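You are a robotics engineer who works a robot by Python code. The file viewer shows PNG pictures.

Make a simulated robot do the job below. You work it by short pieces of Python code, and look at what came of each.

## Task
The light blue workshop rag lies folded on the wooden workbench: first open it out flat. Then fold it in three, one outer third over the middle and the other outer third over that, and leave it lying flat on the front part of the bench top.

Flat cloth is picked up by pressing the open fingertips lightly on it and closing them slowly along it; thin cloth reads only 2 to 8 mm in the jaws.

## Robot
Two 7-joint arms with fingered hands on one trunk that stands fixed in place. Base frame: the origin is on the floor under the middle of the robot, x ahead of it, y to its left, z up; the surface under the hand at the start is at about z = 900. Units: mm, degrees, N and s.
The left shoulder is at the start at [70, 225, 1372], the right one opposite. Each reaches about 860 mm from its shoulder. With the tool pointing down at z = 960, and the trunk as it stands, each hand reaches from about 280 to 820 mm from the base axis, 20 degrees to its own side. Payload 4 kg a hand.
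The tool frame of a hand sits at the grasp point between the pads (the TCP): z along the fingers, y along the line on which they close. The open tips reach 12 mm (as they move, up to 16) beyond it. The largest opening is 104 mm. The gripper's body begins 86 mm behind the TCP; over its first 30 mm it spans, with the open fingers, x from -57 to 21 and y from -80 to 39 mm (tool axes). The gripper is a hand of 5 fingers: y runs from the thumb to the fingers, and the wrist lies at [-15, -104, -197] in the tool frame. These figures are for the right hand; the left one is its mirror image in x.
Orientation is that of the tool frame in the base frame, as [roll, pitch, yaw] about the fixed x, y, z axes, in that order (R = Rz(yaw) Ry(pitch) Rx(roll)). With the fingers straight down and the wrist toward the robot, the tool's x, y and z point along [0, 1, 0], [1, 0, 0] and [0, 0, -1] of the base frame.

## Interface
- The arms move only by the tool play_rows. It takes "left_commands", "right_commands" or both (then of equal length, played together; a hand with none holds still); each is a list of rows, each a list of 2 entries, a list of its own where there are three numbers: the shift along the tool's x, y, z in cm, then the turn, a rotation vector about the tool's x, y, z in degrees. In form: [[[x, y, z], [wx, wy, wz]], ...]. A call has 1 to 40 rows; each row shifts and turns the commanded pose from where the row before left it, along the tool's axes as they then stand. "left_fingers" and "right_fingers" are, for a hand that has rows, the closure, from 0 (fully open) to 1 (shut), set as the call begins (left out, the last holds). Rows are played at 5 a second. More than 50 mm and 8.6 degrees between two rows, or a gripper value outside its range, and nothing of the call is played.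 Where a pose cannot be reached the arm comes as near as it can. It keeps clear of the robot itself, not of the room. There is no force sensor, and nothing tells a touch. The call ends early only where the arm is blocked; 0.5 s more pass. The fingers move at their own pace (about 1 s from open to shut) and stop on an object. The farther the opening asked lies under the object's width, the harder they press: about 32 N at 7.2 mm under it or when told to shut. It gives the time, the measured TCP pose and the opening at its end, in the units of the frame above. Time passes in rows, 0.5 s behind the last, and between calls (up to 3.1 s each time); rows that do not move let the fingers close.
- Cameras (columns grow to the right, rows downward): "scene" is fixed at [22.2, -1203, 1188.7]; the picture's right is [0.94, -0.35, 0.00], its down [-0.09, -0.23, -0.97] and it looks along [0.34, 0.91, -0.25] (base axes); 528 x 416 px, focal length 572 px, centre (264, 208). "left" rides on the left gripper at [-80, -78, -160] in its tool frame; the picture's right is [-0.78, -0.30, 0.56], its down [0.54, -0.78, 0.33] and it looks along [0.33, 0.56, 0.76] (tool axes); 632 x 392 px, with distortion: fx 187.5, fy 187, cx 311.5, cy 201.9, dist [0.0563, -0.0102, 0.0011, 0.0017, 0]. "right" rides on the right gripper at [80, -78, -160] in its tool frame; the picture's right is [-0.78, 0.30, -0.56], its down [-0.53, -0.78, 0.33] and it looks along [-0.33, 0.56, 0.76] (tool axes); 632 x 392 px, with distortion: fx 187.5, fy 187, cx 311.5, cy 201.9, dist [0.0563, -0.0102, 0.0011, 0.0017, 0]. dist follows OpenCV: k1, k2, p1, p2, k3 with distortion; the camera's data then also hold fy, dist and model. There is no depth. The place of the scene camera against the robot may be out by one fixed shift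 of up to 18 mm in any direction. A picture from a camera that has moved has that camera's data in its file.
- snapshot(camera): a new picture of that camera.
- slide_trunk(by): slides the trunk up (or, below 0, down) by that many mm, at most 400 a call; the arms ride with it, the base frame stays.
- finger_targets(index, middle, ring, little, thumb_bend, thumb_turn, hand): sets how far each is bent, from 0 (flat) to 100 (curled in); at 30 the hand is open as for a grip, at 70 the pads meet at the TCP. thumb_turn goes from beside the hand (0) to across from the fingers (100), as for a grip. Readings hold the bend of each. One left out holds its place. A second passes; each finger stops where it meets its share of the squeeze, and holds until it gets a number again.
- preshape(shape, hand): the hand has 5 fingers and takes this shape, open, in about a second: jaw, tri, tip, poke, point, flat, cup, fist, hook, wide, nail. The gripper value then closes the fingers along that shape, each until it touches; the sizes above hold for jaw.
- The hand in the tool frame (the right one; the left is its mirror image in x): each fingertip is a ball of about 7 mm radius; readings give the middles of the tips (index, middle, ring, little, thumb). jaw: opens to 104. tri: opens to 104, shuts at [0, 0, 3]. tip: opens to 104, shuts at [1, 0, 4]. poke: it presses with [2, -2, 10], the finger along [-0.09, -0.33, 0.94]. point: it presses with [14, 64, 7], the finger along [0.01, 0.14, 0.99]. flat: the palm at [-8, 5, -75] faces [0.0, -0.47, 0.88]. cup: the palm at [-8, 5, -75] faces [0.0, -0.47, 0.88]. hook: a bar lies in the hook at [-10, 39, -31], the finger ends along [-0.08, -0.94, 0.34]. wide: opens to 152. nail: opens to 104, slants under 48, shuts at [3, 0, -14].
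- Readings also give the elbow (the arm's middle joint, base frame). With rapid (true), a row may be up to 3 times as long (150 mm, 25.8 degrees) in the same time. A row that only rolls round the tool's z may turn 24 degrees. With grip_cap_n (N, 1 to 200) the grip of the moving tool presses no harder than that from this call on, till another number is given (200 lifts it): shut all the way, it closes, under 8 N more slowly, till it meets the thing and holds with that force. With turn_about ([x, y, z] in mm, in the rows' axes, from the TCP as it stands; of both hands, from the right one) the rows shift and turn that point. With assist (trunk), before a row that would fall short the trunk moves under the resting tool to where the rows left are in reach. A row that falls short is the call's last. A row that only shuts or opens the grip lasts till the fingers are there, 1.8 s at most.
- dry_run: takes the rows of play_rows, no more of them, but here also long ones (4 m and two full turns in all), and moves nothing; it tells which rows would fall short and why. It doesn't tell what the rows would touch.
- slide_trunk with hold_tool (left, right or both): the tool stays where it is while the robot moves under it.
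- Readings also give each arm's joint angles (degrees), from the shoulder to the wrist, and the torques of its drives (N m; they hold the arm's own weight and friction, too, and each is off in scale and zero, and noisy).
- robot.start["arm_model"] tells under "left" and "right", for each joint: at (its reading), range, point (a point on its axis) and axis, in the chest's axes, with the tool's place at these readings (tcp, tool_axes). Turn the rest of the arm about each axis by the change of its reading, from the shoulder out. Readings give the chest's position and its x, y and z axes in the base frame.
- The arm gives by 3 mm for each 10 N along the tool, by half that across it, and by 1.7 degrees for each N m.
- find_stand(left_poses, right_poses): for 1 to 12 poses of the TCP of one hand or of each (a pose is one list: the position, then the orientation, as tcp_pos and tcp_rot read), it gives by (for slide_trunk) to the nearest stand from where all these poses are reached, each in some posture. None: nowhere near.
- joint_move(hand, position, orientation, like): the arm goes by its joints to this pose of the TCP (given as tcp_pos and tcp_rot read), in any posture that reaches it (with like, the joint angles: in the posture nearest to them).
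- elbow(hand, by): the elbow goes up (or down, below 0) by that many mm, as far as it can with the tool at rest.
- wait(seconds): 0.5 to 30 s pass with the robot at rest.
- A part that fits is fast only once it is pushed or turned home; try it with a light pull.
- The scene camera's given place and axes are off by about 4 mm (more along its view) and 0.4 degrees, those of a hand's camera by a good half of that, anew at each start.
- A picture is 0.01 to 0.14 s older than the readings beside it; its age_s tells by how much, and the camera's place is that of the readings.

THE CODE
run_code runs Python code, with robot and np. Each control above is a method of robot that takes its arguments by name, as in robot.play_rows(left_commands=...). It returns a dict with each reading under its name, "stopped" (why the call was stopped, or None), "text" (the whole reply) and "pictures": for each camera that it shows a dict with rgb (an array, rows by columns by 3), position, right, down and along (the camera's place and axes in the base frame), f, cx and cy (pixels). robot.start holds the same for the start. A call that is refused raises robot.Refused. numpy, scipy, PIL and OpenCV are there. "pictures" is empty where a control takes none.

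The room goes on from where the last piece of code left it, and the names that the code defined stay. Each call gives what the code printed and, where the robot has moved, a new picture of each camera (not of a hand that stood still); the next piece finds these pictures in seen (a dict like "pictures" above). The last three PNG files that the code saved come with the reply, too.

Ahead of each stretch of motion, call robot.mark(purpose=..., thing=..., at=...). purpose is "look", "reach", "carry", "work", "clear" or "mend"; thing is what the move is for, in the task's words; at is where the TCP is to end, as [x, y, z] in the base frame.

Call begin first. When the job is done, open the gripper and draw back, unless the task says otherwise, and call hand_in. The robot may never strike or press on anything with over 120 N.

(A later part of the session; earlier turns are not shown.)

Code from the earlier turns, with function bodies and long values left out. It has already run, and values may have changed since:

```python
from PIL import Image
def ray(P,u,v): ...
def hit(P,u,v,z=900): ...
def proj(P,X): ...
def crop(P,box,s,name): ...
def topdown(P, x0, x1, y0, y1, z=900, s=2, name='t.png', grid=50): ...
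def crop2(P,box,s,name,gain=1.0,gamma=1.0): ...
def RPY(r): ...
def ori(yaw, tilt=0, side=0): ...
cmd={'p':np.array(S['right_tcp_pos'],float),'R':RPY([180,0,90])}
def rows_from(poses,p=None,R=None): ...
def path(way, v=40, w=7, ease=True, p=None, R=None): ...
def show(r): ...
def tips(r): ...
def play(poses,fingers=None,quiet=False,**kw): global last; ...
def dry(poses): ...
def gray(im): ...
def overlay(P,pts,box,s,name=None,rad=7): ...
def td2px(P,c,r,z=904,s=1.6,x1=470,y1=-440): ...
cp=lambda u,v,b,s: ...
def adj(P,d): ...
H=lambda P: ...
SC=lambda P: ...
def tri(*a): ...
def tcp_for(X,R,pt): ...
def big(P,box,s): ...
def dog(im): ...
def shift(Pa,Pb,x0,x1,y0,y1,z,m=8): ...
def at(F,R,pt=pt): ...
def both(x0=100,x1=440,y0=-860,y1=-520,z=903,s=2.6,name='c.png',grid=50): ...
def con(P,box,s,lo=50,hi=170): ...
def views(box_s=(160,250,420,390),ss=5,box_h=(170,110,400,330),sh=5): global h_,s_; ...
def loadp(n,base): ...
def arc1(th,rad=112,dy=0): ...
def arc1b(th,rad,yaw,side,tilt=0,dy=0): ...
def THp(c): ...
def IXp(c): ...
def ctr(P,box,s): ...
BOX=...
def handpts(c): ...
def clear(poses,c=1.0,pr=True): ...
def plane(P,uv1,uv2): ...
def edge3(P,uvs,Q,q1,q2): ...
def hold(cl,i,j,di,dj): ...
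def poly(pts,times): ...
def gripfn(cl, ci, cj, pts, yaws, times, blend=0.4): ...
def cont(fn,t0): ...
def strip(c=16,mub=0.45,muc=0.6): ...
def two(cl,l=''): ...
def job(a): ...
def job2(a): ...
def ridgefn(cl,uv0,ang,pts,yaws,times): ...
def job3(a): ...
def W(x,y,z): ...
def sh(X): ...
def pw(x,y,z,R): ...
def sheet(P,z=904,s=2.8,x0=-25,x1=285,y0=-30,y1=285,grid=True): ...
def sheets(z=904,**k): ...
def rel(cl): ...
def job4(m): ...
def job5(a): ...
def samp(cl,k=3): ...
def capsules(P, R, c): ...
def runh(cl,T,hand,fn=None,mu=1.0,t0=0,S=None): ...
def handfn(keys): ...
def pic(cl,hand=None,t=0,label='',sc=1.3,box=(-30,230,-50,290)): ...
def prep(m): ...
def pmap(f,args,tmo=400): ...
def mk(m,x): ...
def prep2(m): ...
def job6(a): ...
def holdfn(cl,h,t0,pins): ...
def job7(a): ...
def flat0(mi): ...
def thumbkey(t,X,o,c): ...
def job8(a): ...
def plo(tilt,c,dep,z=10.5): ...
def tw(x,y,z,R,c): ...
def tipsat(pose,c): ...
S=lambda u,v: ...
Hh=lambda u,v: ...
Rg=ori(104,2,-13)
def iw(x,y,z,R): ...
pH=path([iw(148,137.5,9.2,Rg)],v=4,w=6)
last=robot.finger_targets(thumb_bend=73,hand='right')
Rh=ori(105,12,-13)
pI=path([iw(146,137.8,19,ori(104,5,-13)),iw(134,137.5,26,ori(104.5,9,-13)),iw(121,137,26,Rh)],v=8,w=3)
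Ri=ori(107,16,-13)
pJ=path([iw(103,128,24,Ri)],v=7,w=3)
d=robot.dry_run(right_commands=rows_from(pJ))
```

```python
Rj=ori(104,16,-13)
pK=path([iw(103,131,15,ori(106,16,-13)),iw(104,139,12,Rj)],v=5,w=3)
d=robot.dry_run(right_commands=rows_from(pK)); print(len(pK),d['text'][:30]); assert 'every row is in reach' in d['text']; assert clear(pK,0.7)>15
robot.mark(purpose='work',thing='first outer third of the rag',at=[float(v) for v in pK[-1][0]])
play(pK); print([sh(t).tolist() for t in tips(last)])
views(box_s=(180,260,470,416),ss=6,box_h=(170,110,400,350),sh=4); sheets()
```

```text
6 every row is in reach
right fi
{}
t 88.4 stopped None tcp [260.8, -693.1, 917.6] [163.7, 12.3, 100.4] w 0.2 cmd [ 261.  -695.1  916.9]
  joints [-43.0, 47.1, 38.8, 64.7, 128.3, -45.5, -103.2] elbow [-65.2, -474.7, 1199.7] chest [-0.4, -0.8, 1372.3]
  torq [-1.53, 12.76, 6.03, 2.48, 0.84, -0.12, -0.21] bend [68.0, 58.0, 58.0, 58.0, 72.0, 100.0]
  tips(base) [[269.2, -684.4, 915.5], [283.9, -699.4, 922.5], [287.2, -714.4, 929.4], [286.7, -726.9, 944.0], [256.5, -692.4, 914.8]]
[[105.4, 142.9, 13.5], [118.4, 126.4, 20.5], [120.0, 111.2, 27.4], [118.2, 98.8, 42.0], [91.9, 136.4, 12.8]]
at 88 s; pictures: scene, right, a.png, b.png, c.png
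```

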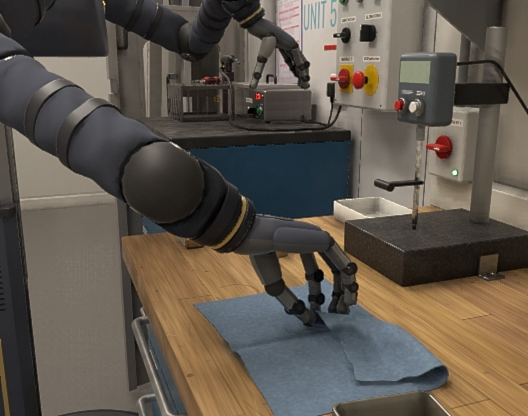

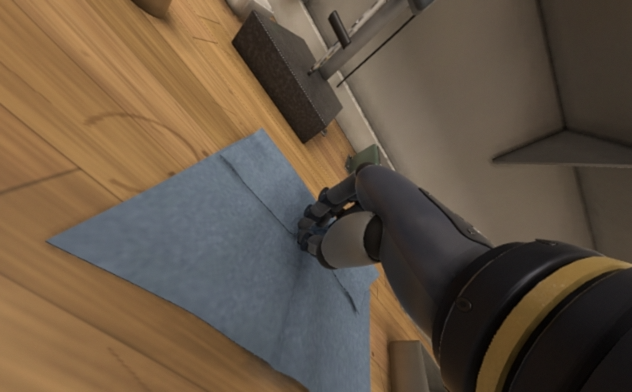

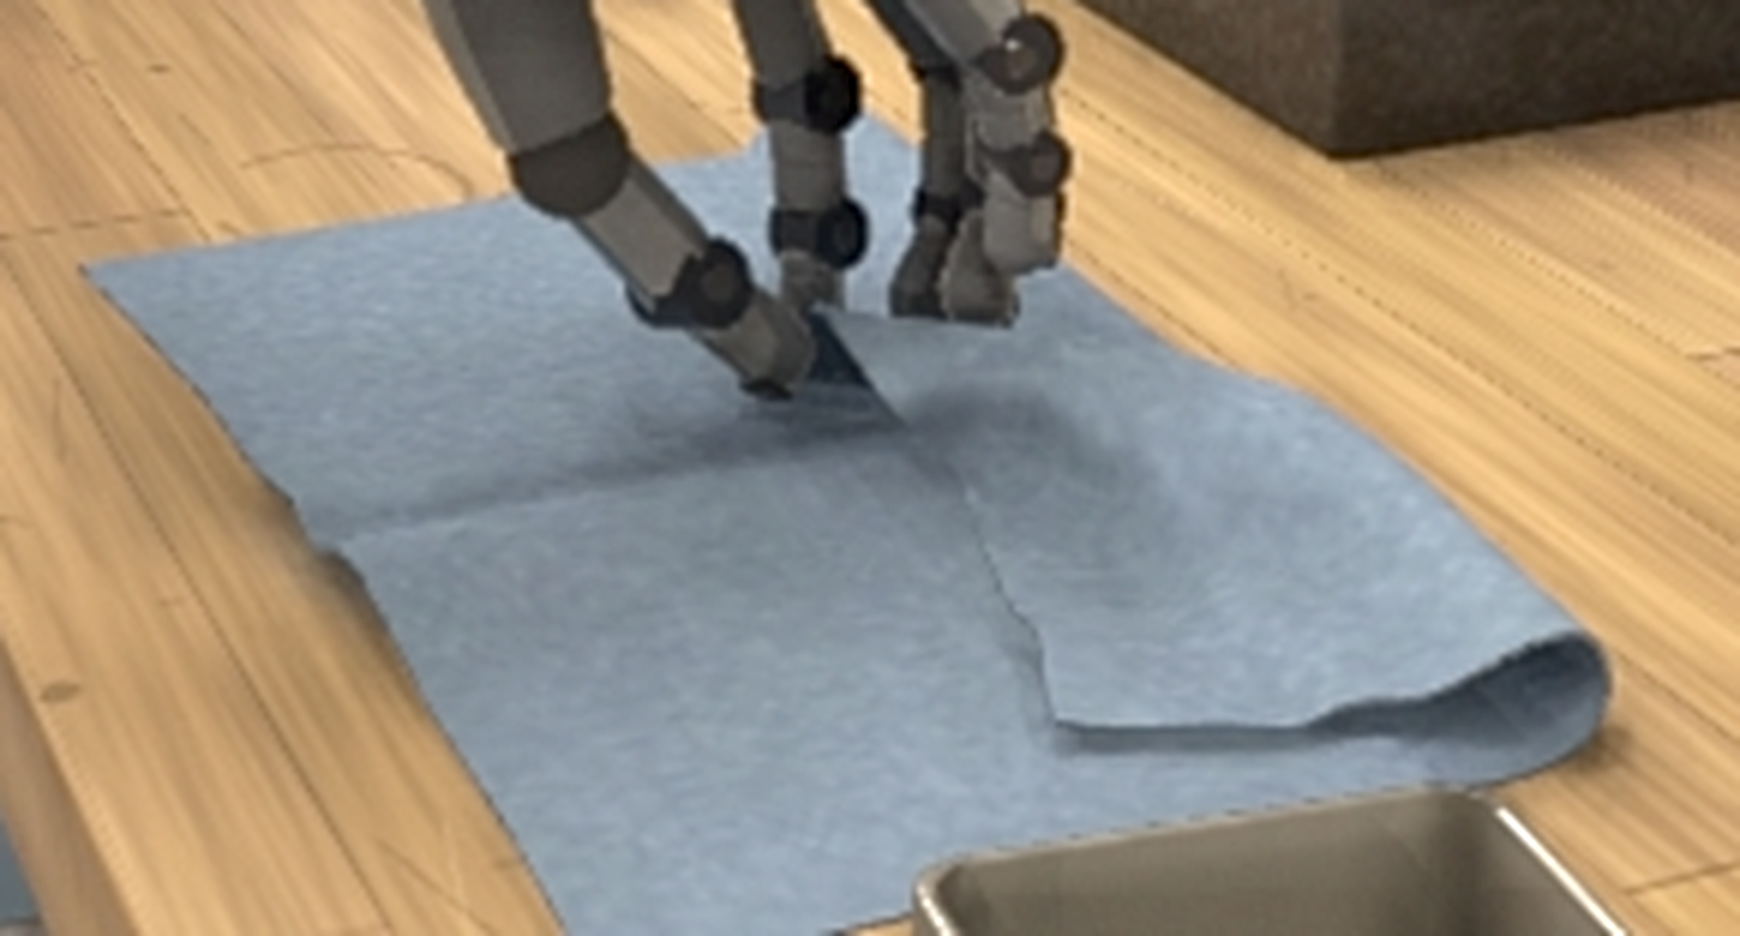

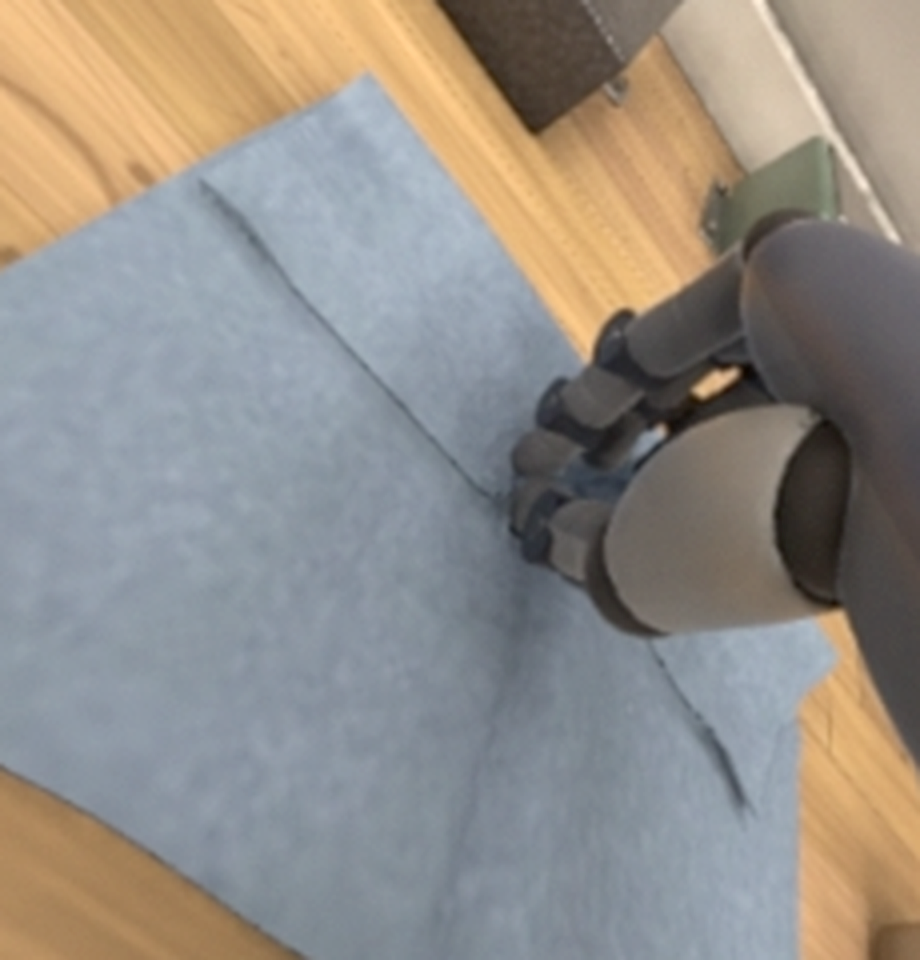

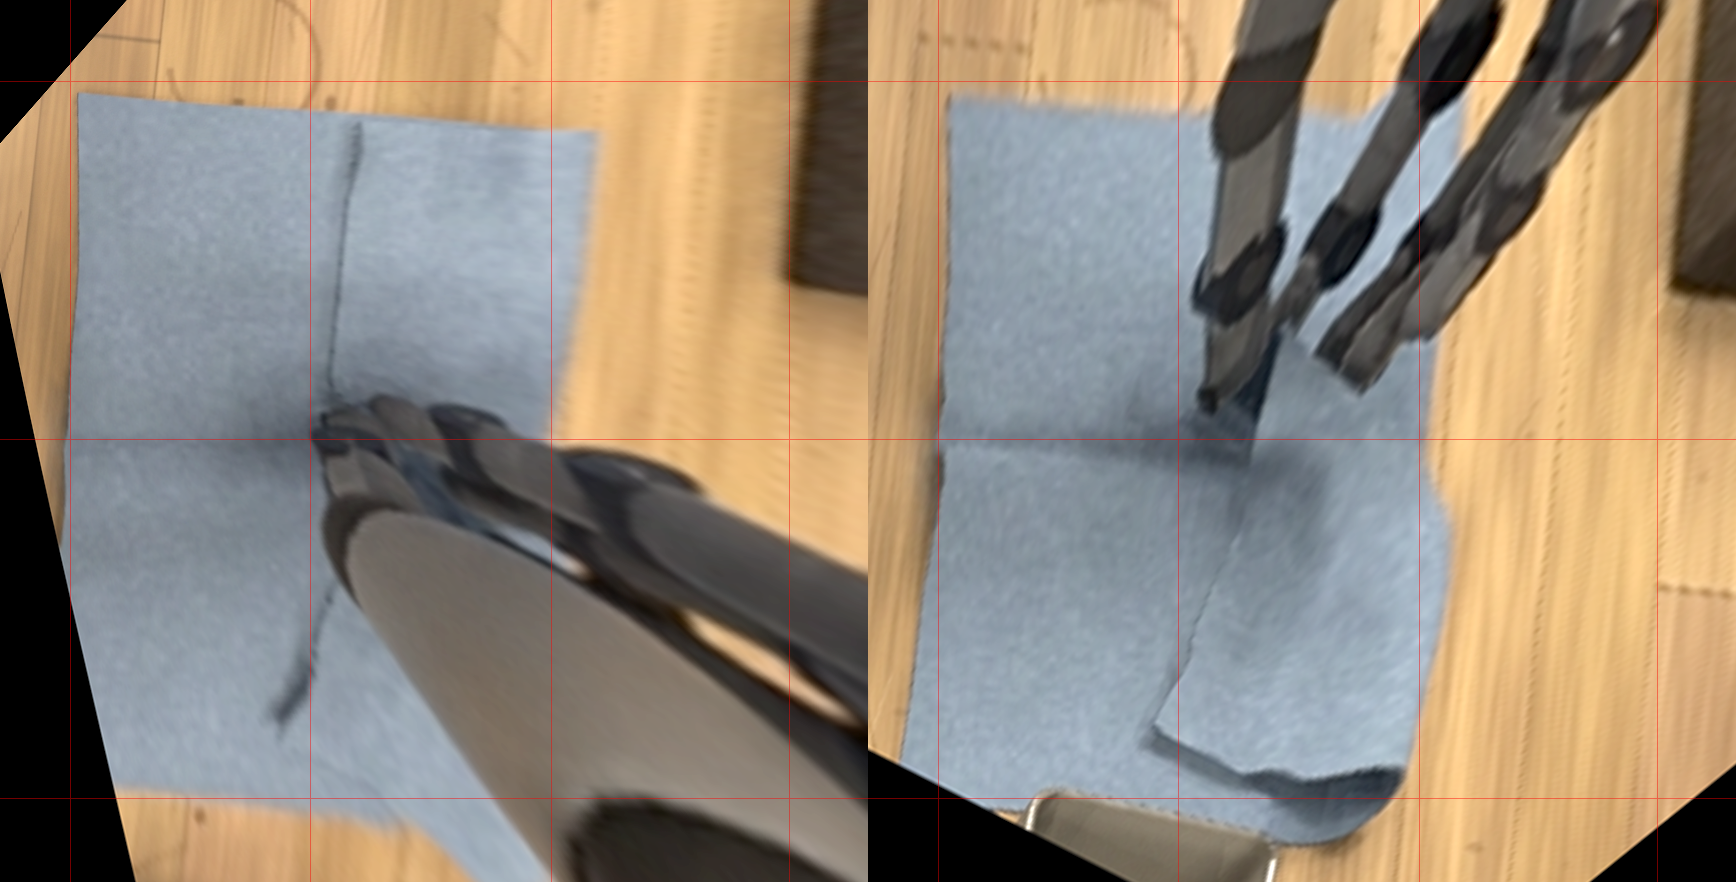

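```python
Rk=ori(78,4,-16)
p0=(cmd['p']+[0,0,5.5],cmd['R'])
pL=[(cmd['p']+[0,0,2.5],cmd['R']),p0]+path([iw(100,134,32,ori(102,14,-13)),iw(100,90,38,ori(90,9,-14.5)),iw(104,42,28,Rk)],v=22,w=5,p=p0[0],R=p0[1])
d=robot.dry_run(right_commands=rows_from(pL)); print(len(pL),d['text'][:30]); assert 'every row is in reach' in d['text']; assert clear(pL,0.7)>15
for p in pL: print(tipsat(p,0.7)[:3])
robot.mark(purpose='reach',thing='near corner of the first outer third',at=[float(v) for v in pL[-1][0]])
play(pL,fingers=0.70); print([sh(t).tolist() for t in tips(last)])
views(box_s=(270,270,470,400),ss=8,box_h=(170,110,400,350),sh=5); sheets()
```

```text
10 every row is in reach
right fi
{'tray': (41, (-43, 23.1, -13))}
[[75.0, 129.7, 8.3], [118.8, 141.0, 18.8], [119.9, 124.4, 22.4]]
[[75.0, 129.7, 11.3], [118.8, 141.0, 21.8], [119.9, 124.4, 25.4]]
[[71.9, 127.8, 21.9], [116.1, 138.3, 31.5], [117.0, 121.7, 35.2]]
[[69.9, 121.3, 29.4], [114.8, 129.6, 37.6], [115.0, 113.0, 41.4]]
[[69.2, 108.7, 33.1], [114.8, 113.6, 39.9], [113.9, 97.1, 43.9]]
[[69.1, 93.9, 35.2], [115.1, 95.5, 40.6], [113.1, 79.1, 44.7]]
[[69.4, 80.0, 35.6], [115.5, 78.3, 39.6], [112.5, 62.1, 43.8]]
[[70.6, 65.9, 33.7], [116.6, 60.7, 36.3], [112.5, 44.8, 40.7]]
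[[72.3, 53.4, 30.6], [117.9, 45.4, 31.9], [112.9, 29.8, 36.5]]
[[73.3, 46.6, 28.4], [118.7, 37.2, 29.1], [113.2, 21.7, 33.8]]
t 90.9 stopped None tcp [270.4, -784.9, 933.3] [176.1, 16.0, 76.9] w 30.8 cmd [ 270.2 -787.6  934.9]
  joints [-52.1, 65.3, 27.8, 63.8, 112.5, -18.3, -55.6] elbow [-18.1, -527.4, 1280.7] chest [-0.3, -0.9, 1372.3]
  torq [0.47, 12.19, 6.36, -0.08, 0.24, 0.71, -0.2] bend [57.0, 58.0, 58.0, 58.0, 58.0, 100.0]
  tips(base) [[294.6, -785.5, 929.3], [290.4, -801.6, 934.7], [286.7, -815.6, 942.0], [286.3, -826.6, 959.2], [247.0, -780.7, 929.8]]
[[119.6, 39.7, 27.3], [113.7, 24.2, 32.7], [108.5, 10.6, 40.0], [106.9, -0.2, 57.2], [72.9, 49.6, 27.8]]
at 91 s; pictures: scene, right, a.png, b.png, c.png
```

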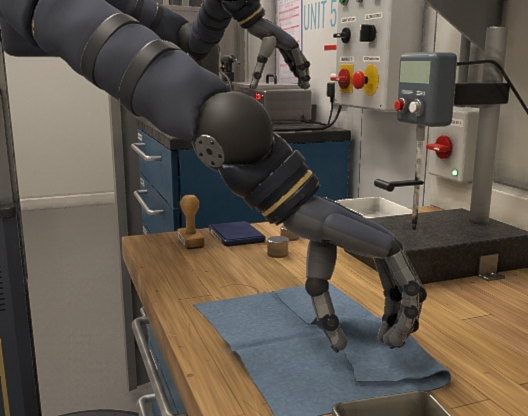

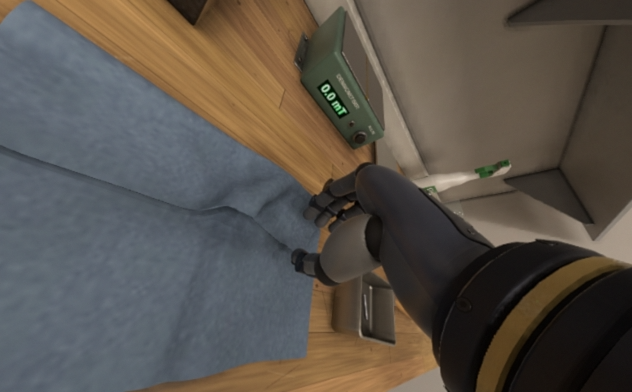

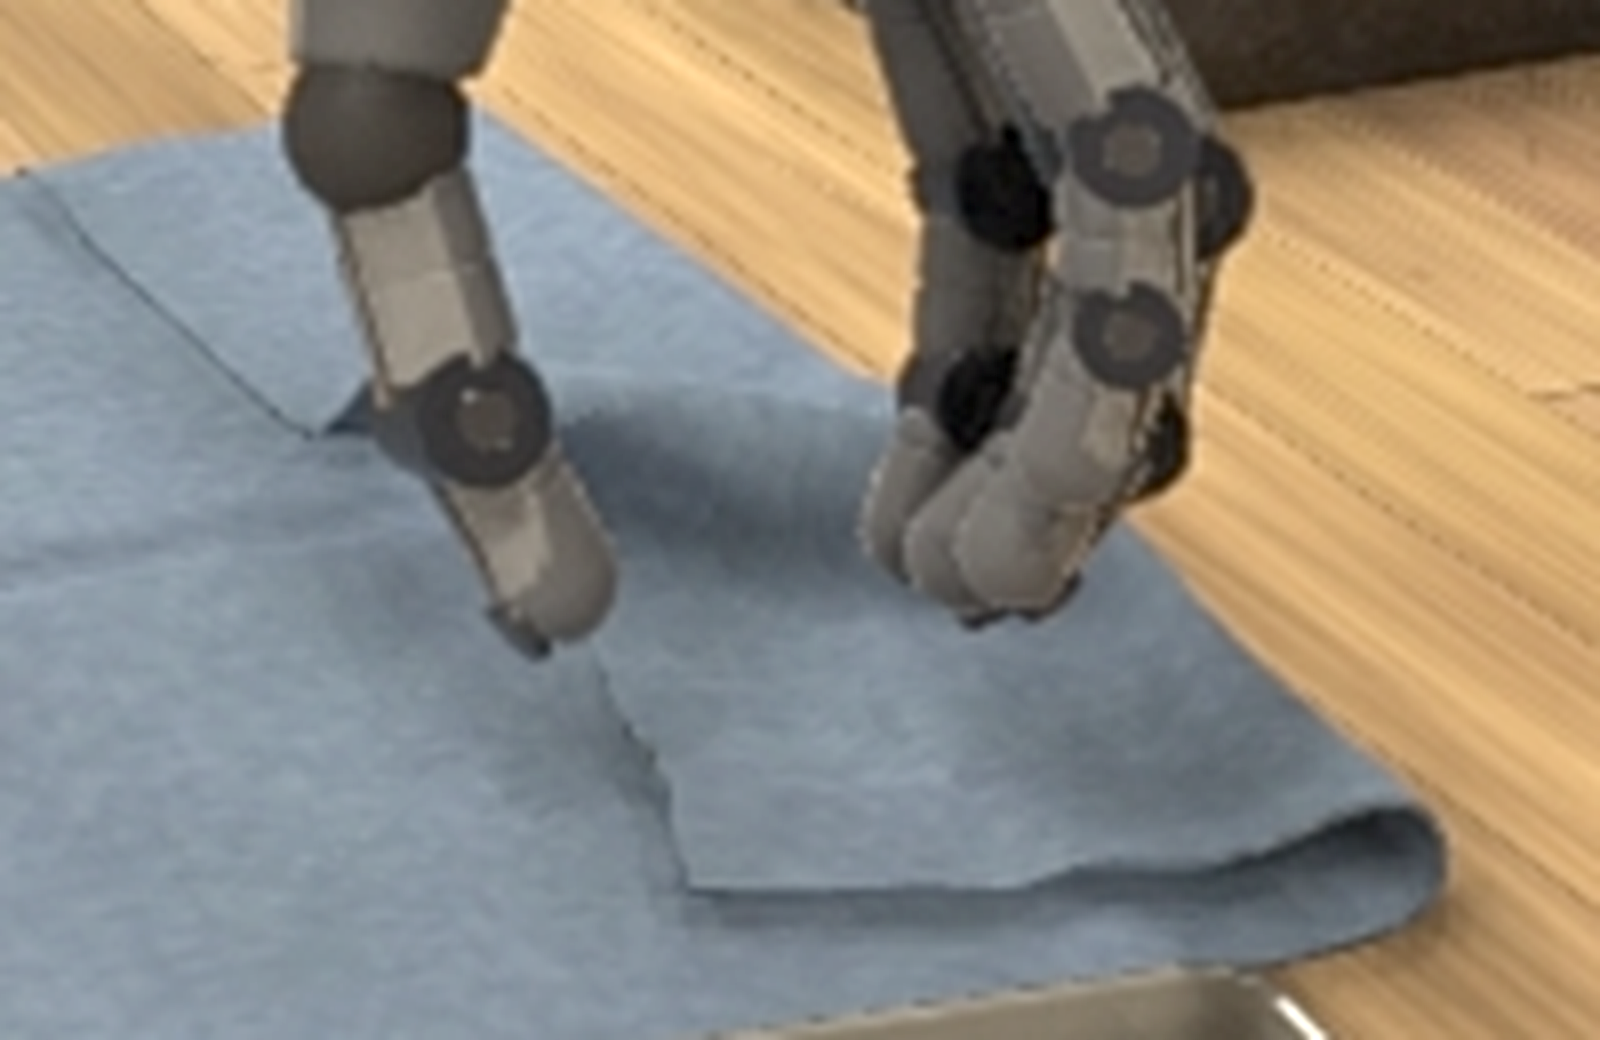

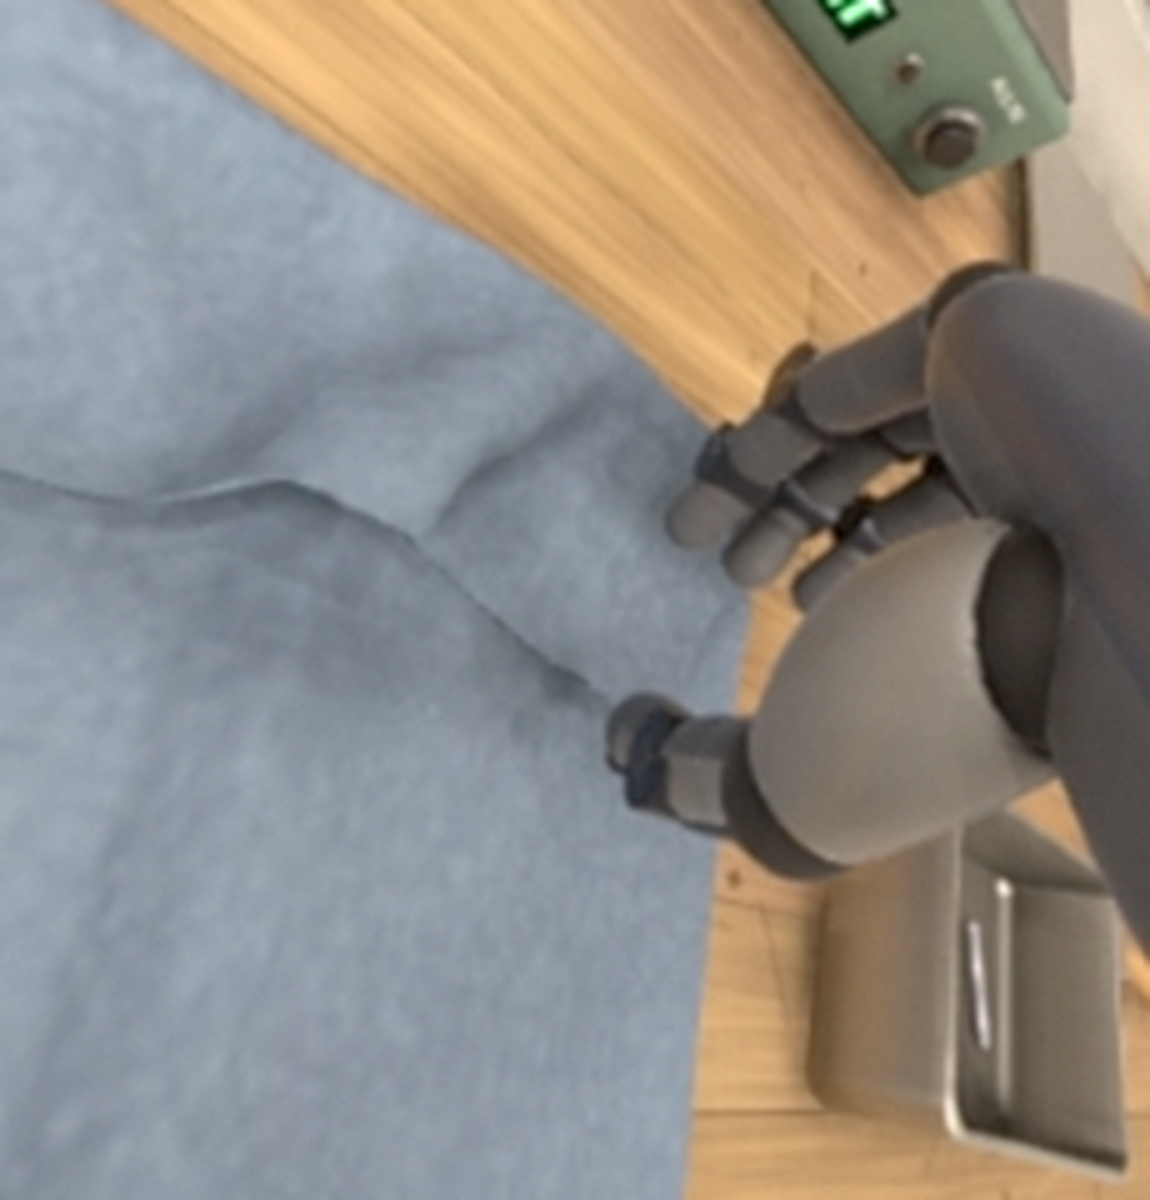

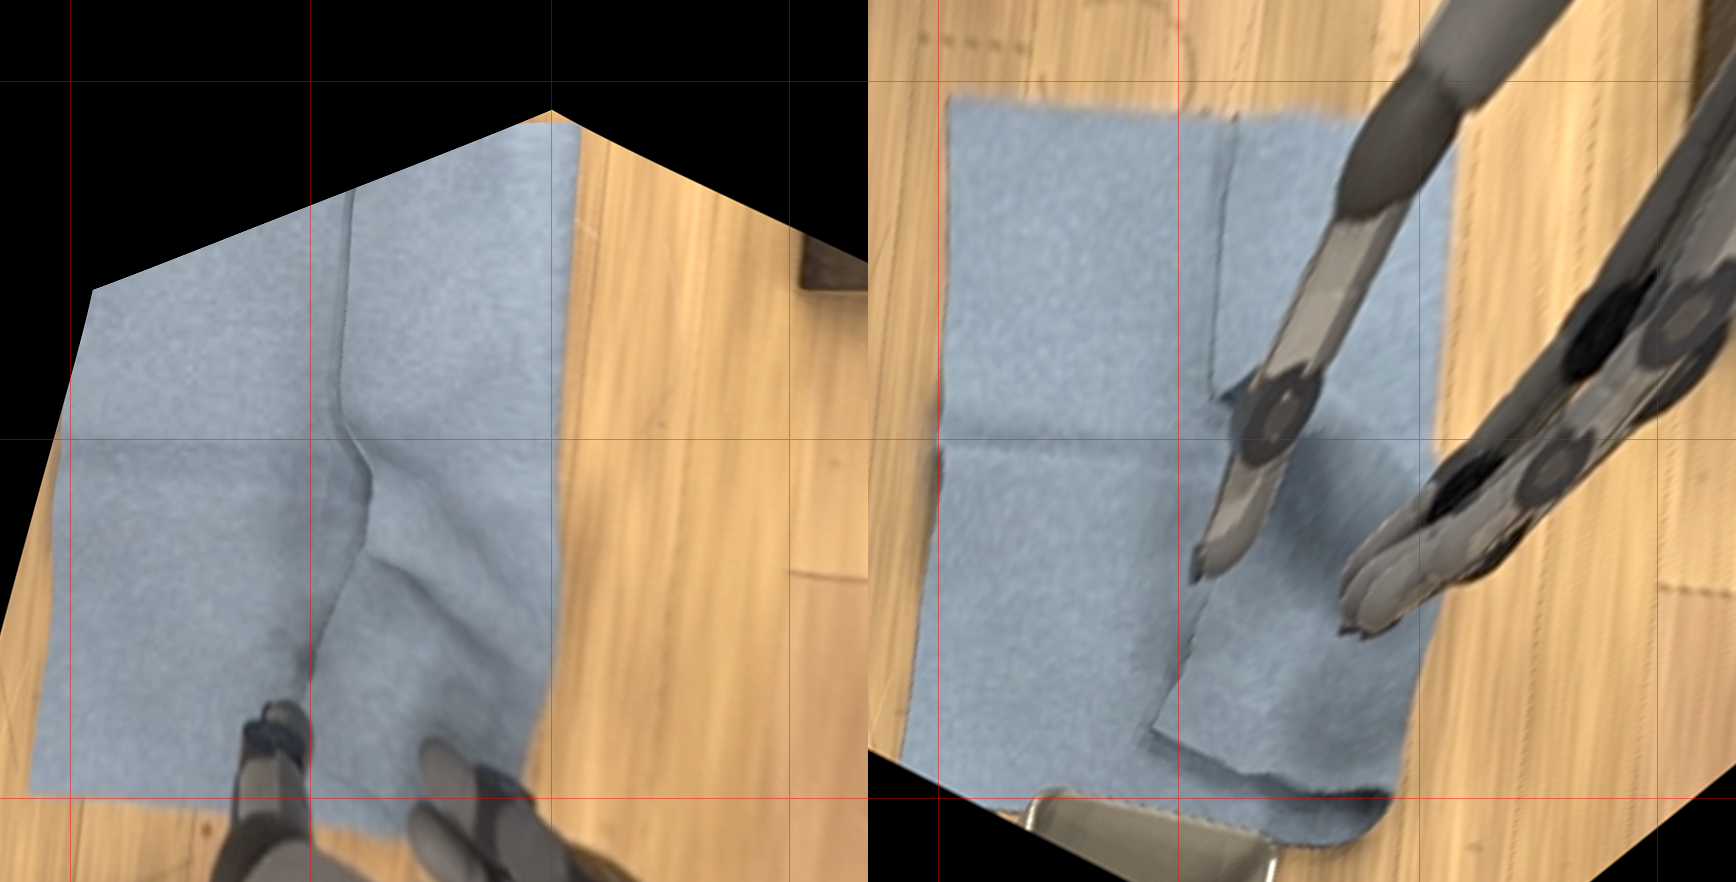

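```python
Rm=ori(74,4.5,-16)
last=robot.finger_targets(index=70,thumb_bend=53,hand='right')
pM=path([iw(108.5,32,20,Rm),iw(108.5,31.5,12,Rm)],v=6,w=3)
Rn=ori(93,12,-17); fin=[iw(107,10,16,Rn)]
d=robot.dry_run(right_commands=rows_from(pM+path(fin,p=pM[-1][0],R=Rm,v=8,w=4))); print(len(pM),d['text'][:30]); assert 'every row is in reach' in d['text']; print(clear(pM+fin,0.7))
play(pM); print(last['right_fingertips']); print([sh(t).tolist() for t in tips(last)])
views(box_s=(310,310,460,410),ss=10,box_h=(240,180,350,290),sh=8)
```

```text
6 every row is in reach
right fi
{'tray': (11, (-43, 23.1, -13))}
11
t 93.6 stopped None tcp [277.1, -794.9, 917.4] [175.6, 16.1, 72.7] w 22.7 cmd [ 275.6 -796.9  918.8]
  joints [-44.8, 66.8, 18.7, 59.5, 112.0, -15.1, -51.3] elbow [-5.7, -531.5, 1265.5] chest [-0.4, -0.9, 1372.3]
  torq [0.29, 14.29, 6.05, -0.12, 0.14, 0.76, -0.13] bend [69.0, 58.0, 58.0, 58.0, 58.0, 100.0]
  tips(base) [[285.0, -792.7, 912.9], [295.9, -812.9, 919.0], [291.2, -826.7, 926.4], [289.8, -837.5, 943.6], [247.6, -788.4, 913.0]]
[[5.5, 6.6, 3.6], [-11.6, 23.1, 3.5], [-27.6, 22.9, 0.4], [-42.7, 25.9, -13.0], [-1.3, -30.4, 2.6]]
[[109.3, 33.6, 10.9], [117.9, 12.3, 17.0], [111.7, -0.8, 24.4], [109.2, -11.5, 41.6], [72.6, 41.9, 11.0]]
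at 94 s; pictures: scene, right, a.png, b.png
```

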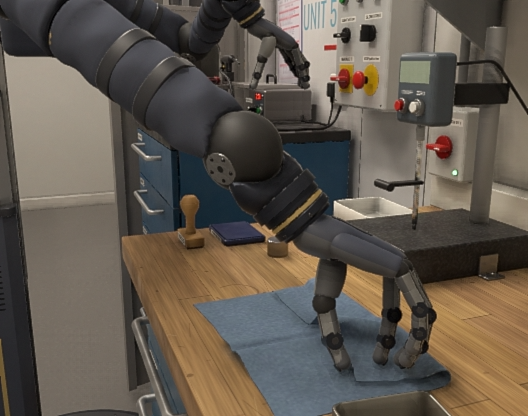

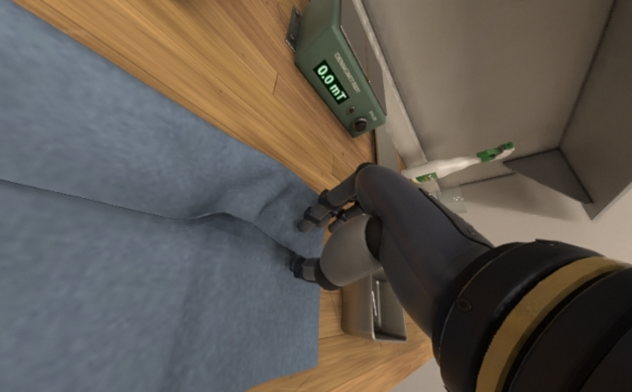

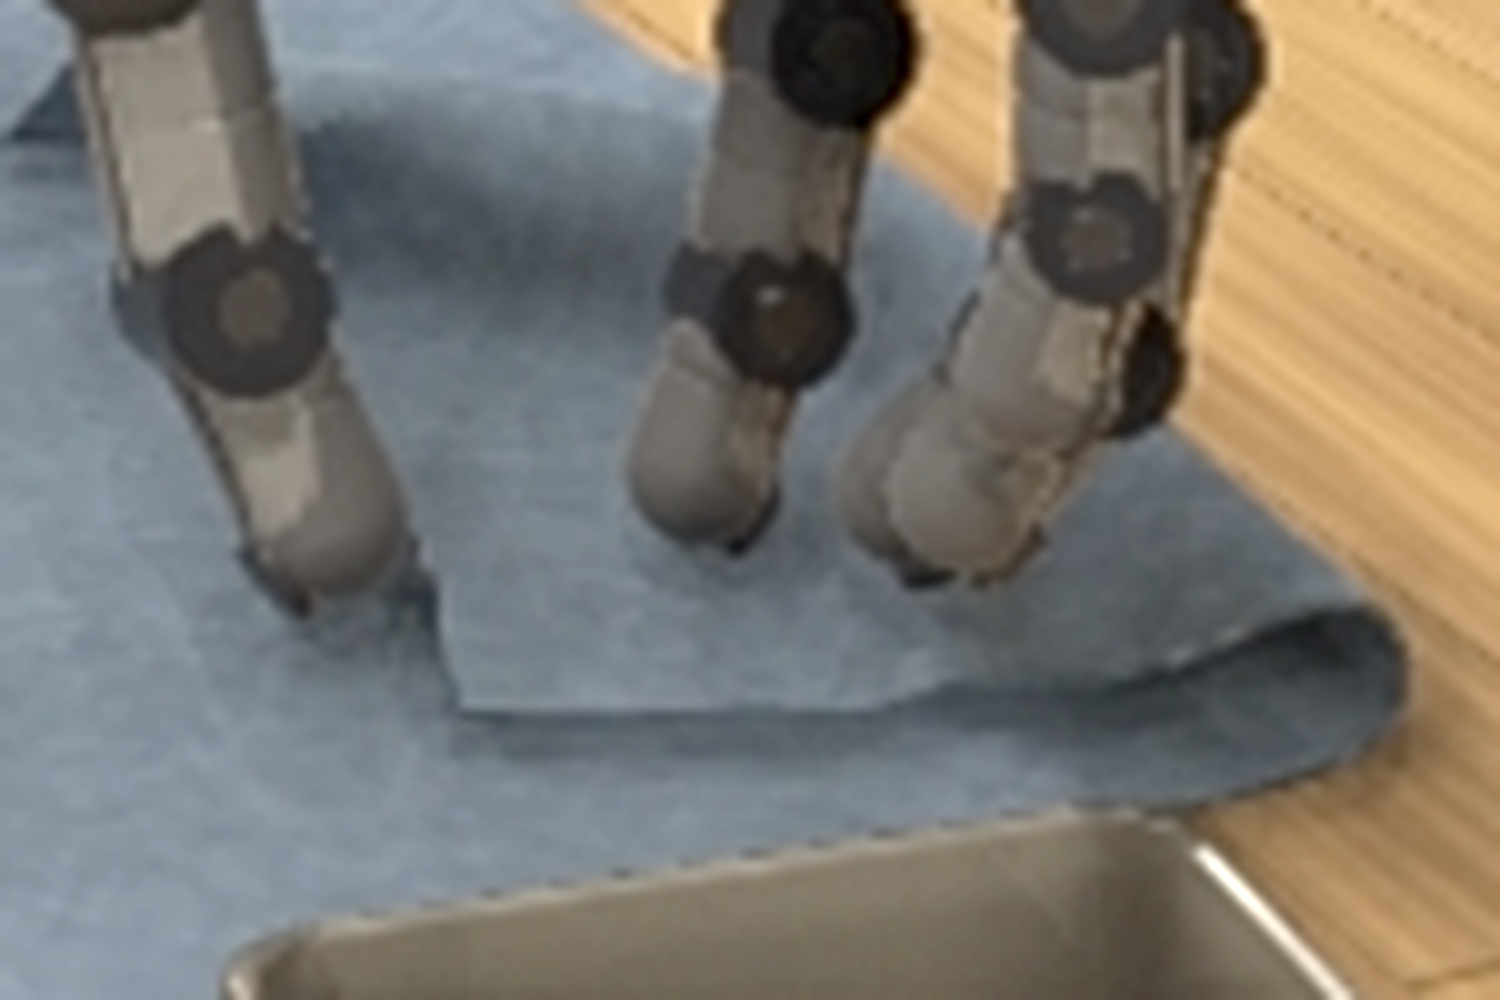

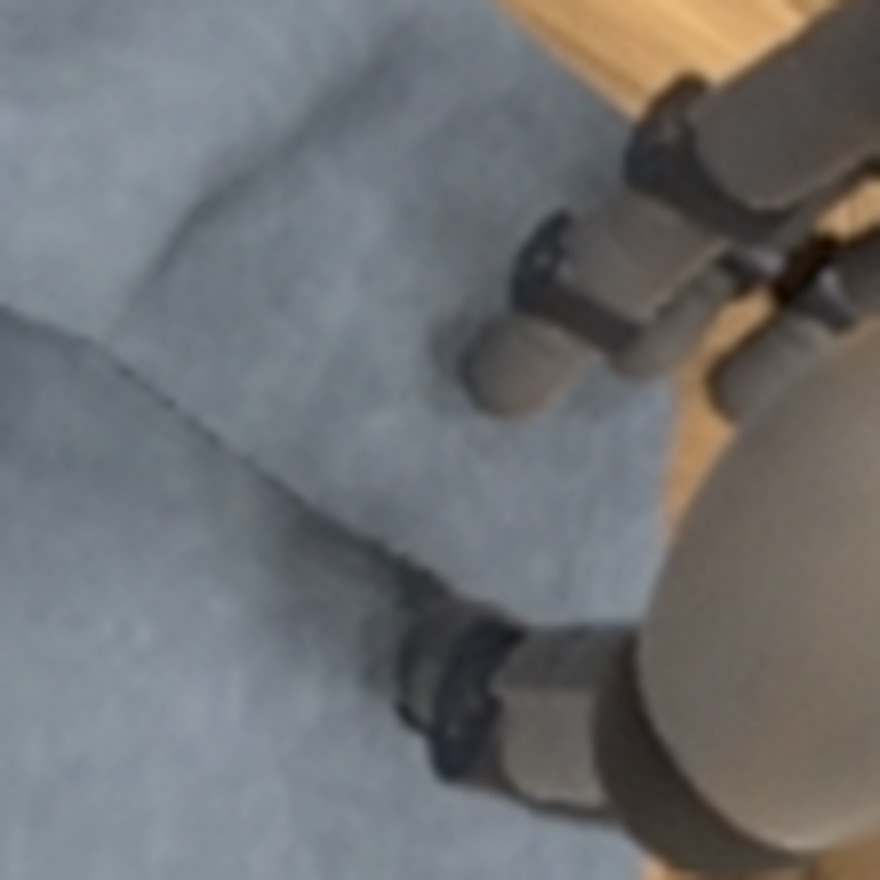

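```python
play(path([iw(108.5,31.5,9.2,Rm)],v=4),quiet=True); print([sh(t).tolist() for t in tips(last)])
last=robot.finger_targets(thumb_bend=73,hand='right'); show(last); print(last['right_fingertips']); print([sh(t).tolist() for t in tips(last)])
views(box_s=(310,310,460,410),ss=10,box_h=(240,180,350,290),sh=8)
```

```text
[[107.0, 34.6, 8.7], [115.6, 13.3, 14.8], [109.4, 0.2, 22.2], [106.9, -10.4, 39.4], [70.3, 43.0, 8.8]]
t 95.8 stopped None tcp [274.8, -794.2, 915.4] [175.6, 16.1, 72.7] w 0.2 cmd [ 275.6 -796.9  916. ]
  joints [-43.8, 66.3, 18.3, 59.0, 111.9, -15.3, -52.0] elbow [-2.9, -531.7, 1265.5] chest [-0.3, -0.9, 1372.3]
  torq [0.83, 14.65, 6.05, -0.05, 0.21, 0.68, -0.18] bend [68.0, 58.0, 58.0, 58.0, 72.0, 100.0]
  tips(base) [[284.8, -792.9, 910.0], [293.6, -812.2, 917.0], [288.9, -826.0, 924.4], [287.5, -836.8, 941.6], [269.6, -791.3, 910.8]]
[[5.5, 8.8, 4.7], [-11.6, 23.1, 3.5], [-27.6, 22.9, 0.4], [-42.7, 25.9, -13.0], [2.4, -6.1, 3.6]]
[[109.0, 33.4, 8.0], [115.7, 13.2, 15.0], [109.5, 0.1, 22.4], [107.0, -10.5, 39.6], [94.2, 36.6, 8.8]]
at 96 s; pictures: scene, right, a.png, b.png
```

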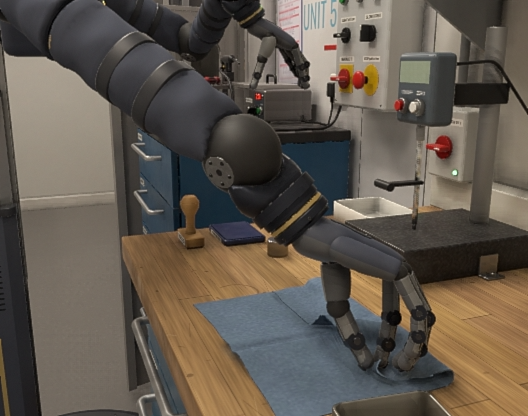

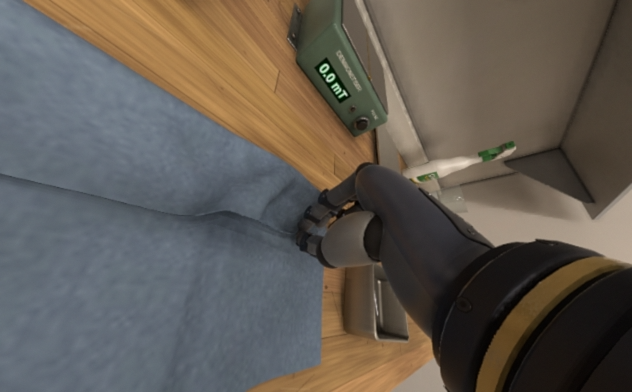

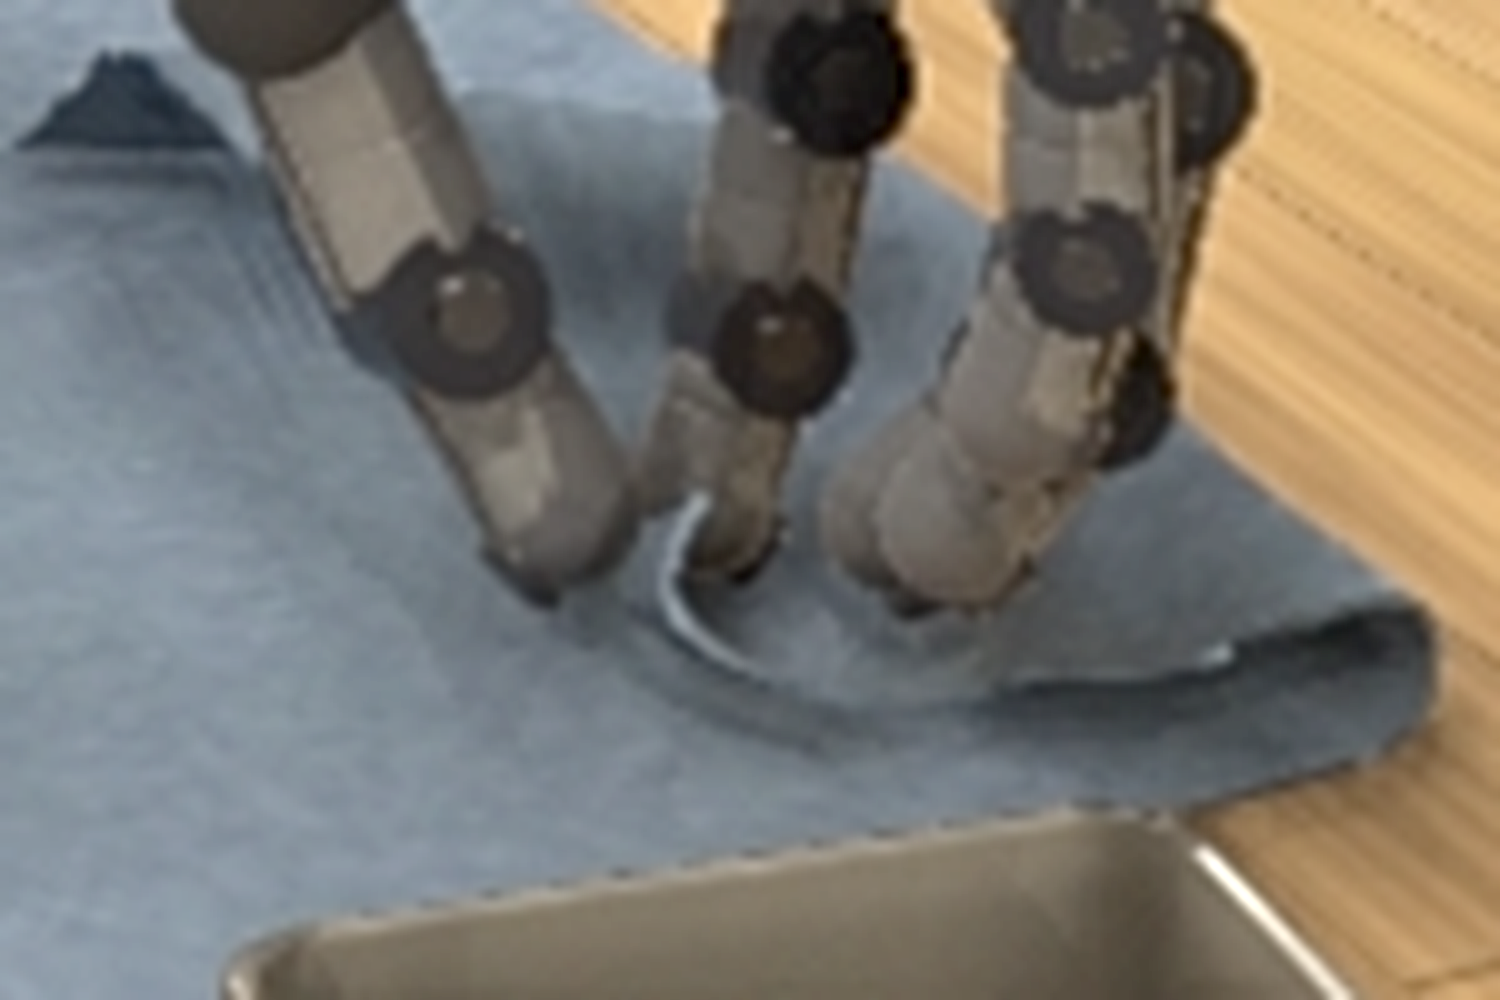

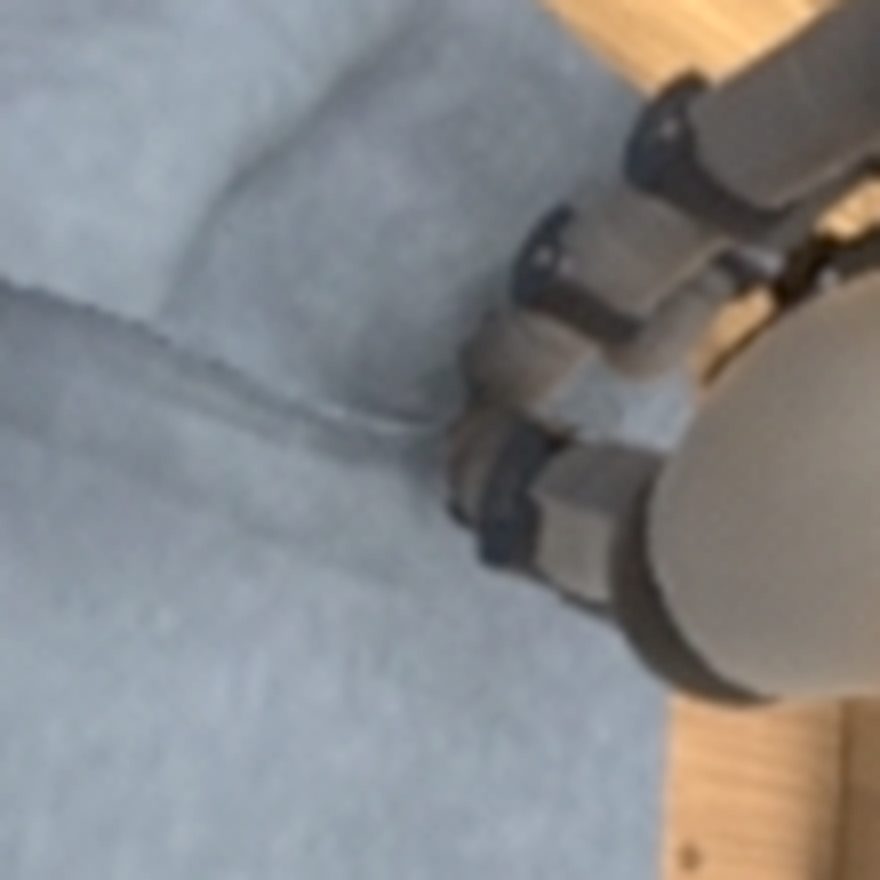

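```python
Rn=ori(88,12,-19)
pN=path([iw(106,28,14,ori(77,6,-17)),iw(98.5,11,16,Rn)],v=6,w=3.5)
d=robot.dry_run(right_commands=rows_from(pN)); print(len(pN),d['text'][:30]); assert 'every row is in reach' in d['text']; assert clear(pN,0.7)>11
robot.mark(purpose='work',thing='first outer third of the rag',at=[float(v) for v in pN[-1][0]])
play(pN); print([sh(t).tolist() for t in tips(last)])
views(box_s=(260,270,470,416),ss=7,box_h=(130,110,400,350),sh=4); sheets()
```

```text
7 every row is in reach
right fi
{'tray': (11, (-43, 23.1, -13))}
Traceback (most recent call last):
  File "code97", line 3, in <module>
    d=robot.dry_run(right_commands=rows_from(pN)); print(len(pN),d['text'][:30]); assert 'every row is in reach' in d['text']; assert clear(pN,0.7)>11
                                                                                                                                      ^^^^^^^^^^^^^^^^
AssertionError
at 96 s; pictures: scene
```

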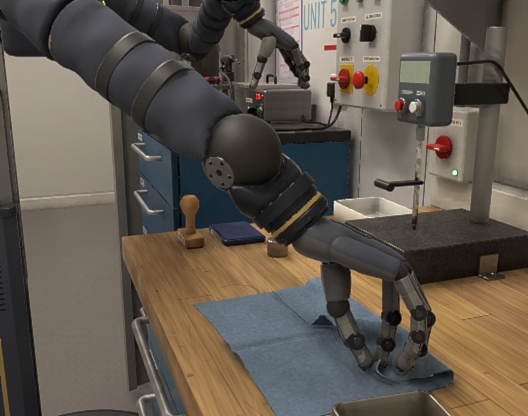

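```python
Image.fromarray(con(h_,(320,240,430,350),8,20,190)).save('a.png')
pts=[sh(X).tolist() for X in edge3(h_,[(372,275),(374.5,305),(377,330)],s_,(343,402.5),(420,391.3))]; print(pts)
print([np.round(X,1).tolist() for X in edge3(h_,[(372,275),(374.5,305),(377,330)],s_,(343,402.5),(420,391.3))])
print((pN[-1][0]+pN[-1][1].apply([-42.7,25,-13])).round(1),(pN[-1][0]+pN[-1][1].apply([-27.6,23,0])).round(1))
```

```text
[[62.2, -53.2, 36.9], [32.5, -47.9, 38.1], [11.0, -44.5, 39.2]]
[[247.6, -884.1, 938.9], [217.5, -882.1, 940.1], [195.8, -881.0, 941.2]]
[ 285.8 -856.9  952.8] [ 287.8 -846.9  935.5]
at 96 s; pictures: a.png
```

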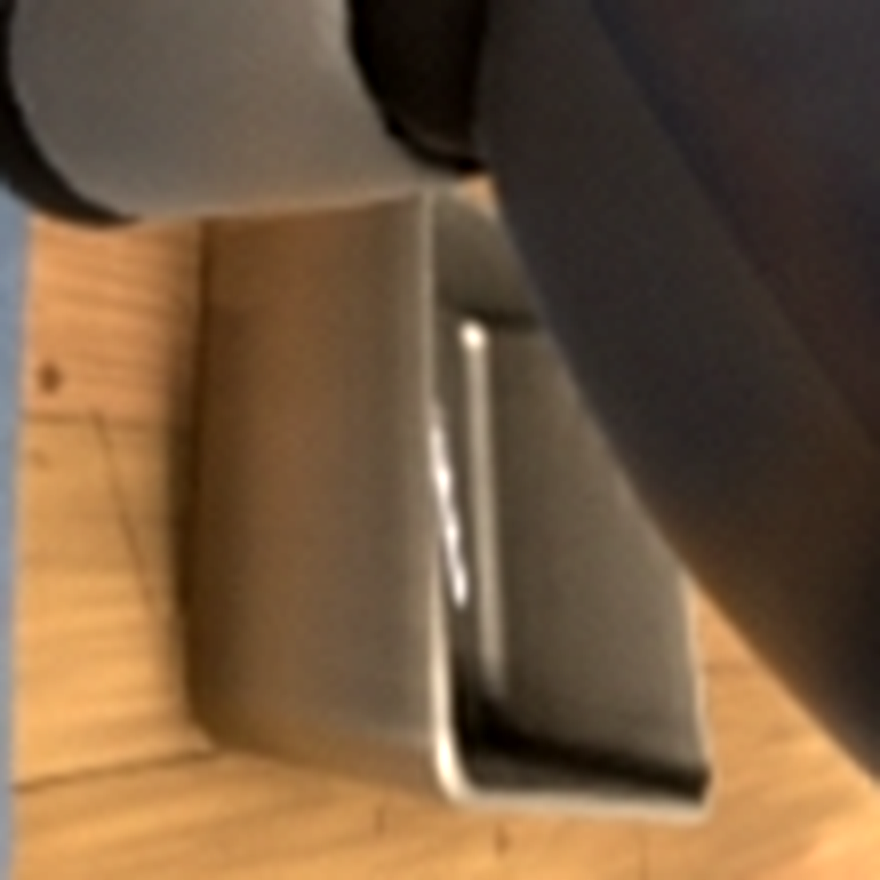

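```python
BOX['tray']=([180,-1050,900],[280,-880,943]); assert clear(pN,0.7)>14
robot.mark(purpose='work',thing='first outer third of the rag',at=[float(v) for v in pN[-1][0]])
play(pN); print([sh(t).tolist() for t in tips(last)])
views(box_s=(260,270,470,416),ss=7,box_h=(130,110,400,350),sh=4); sheets()
```

```text
{'tray': (17, (-43, 23.1, -13))}
t 97.9 stopped None tcp [268.6, -817.6, 921.2] [167.4, 18.4, 83.6] w 0.2 cmd [ 268.1 -820.1  922. ]
  joints [-25.6, 54.4, 35.2, 42.7, 117.9, -38.8, -97.2] elbow [4.1, -498.8, 1200.3] chest [-0.4, -0.8, 1372.3]
  torq [-0.27, 17.38, 5.25, 3.27, 0.67, 0.23, -0.13] bend [66.0, 58.0, 58.0, 58.0, 74.0, 100.0]
  tips(base) [[278.8, -814.1, 917.1], [290.6, -830.6, 926.4], [288.1, -844.7, 934.3], [287.0, -854.6, 952.1], [264.7, -817.0, 917.8]]
[[100.8, 13.0, 15.1], [110.7, -4.7, 24.4], [106.8, -18.4, 32.3], [104.6, -28.2, 50.1], [86.5, 11.6, 15.8]]
at 98 s; pictures: scene, right, a.png, b.png, c.png
```

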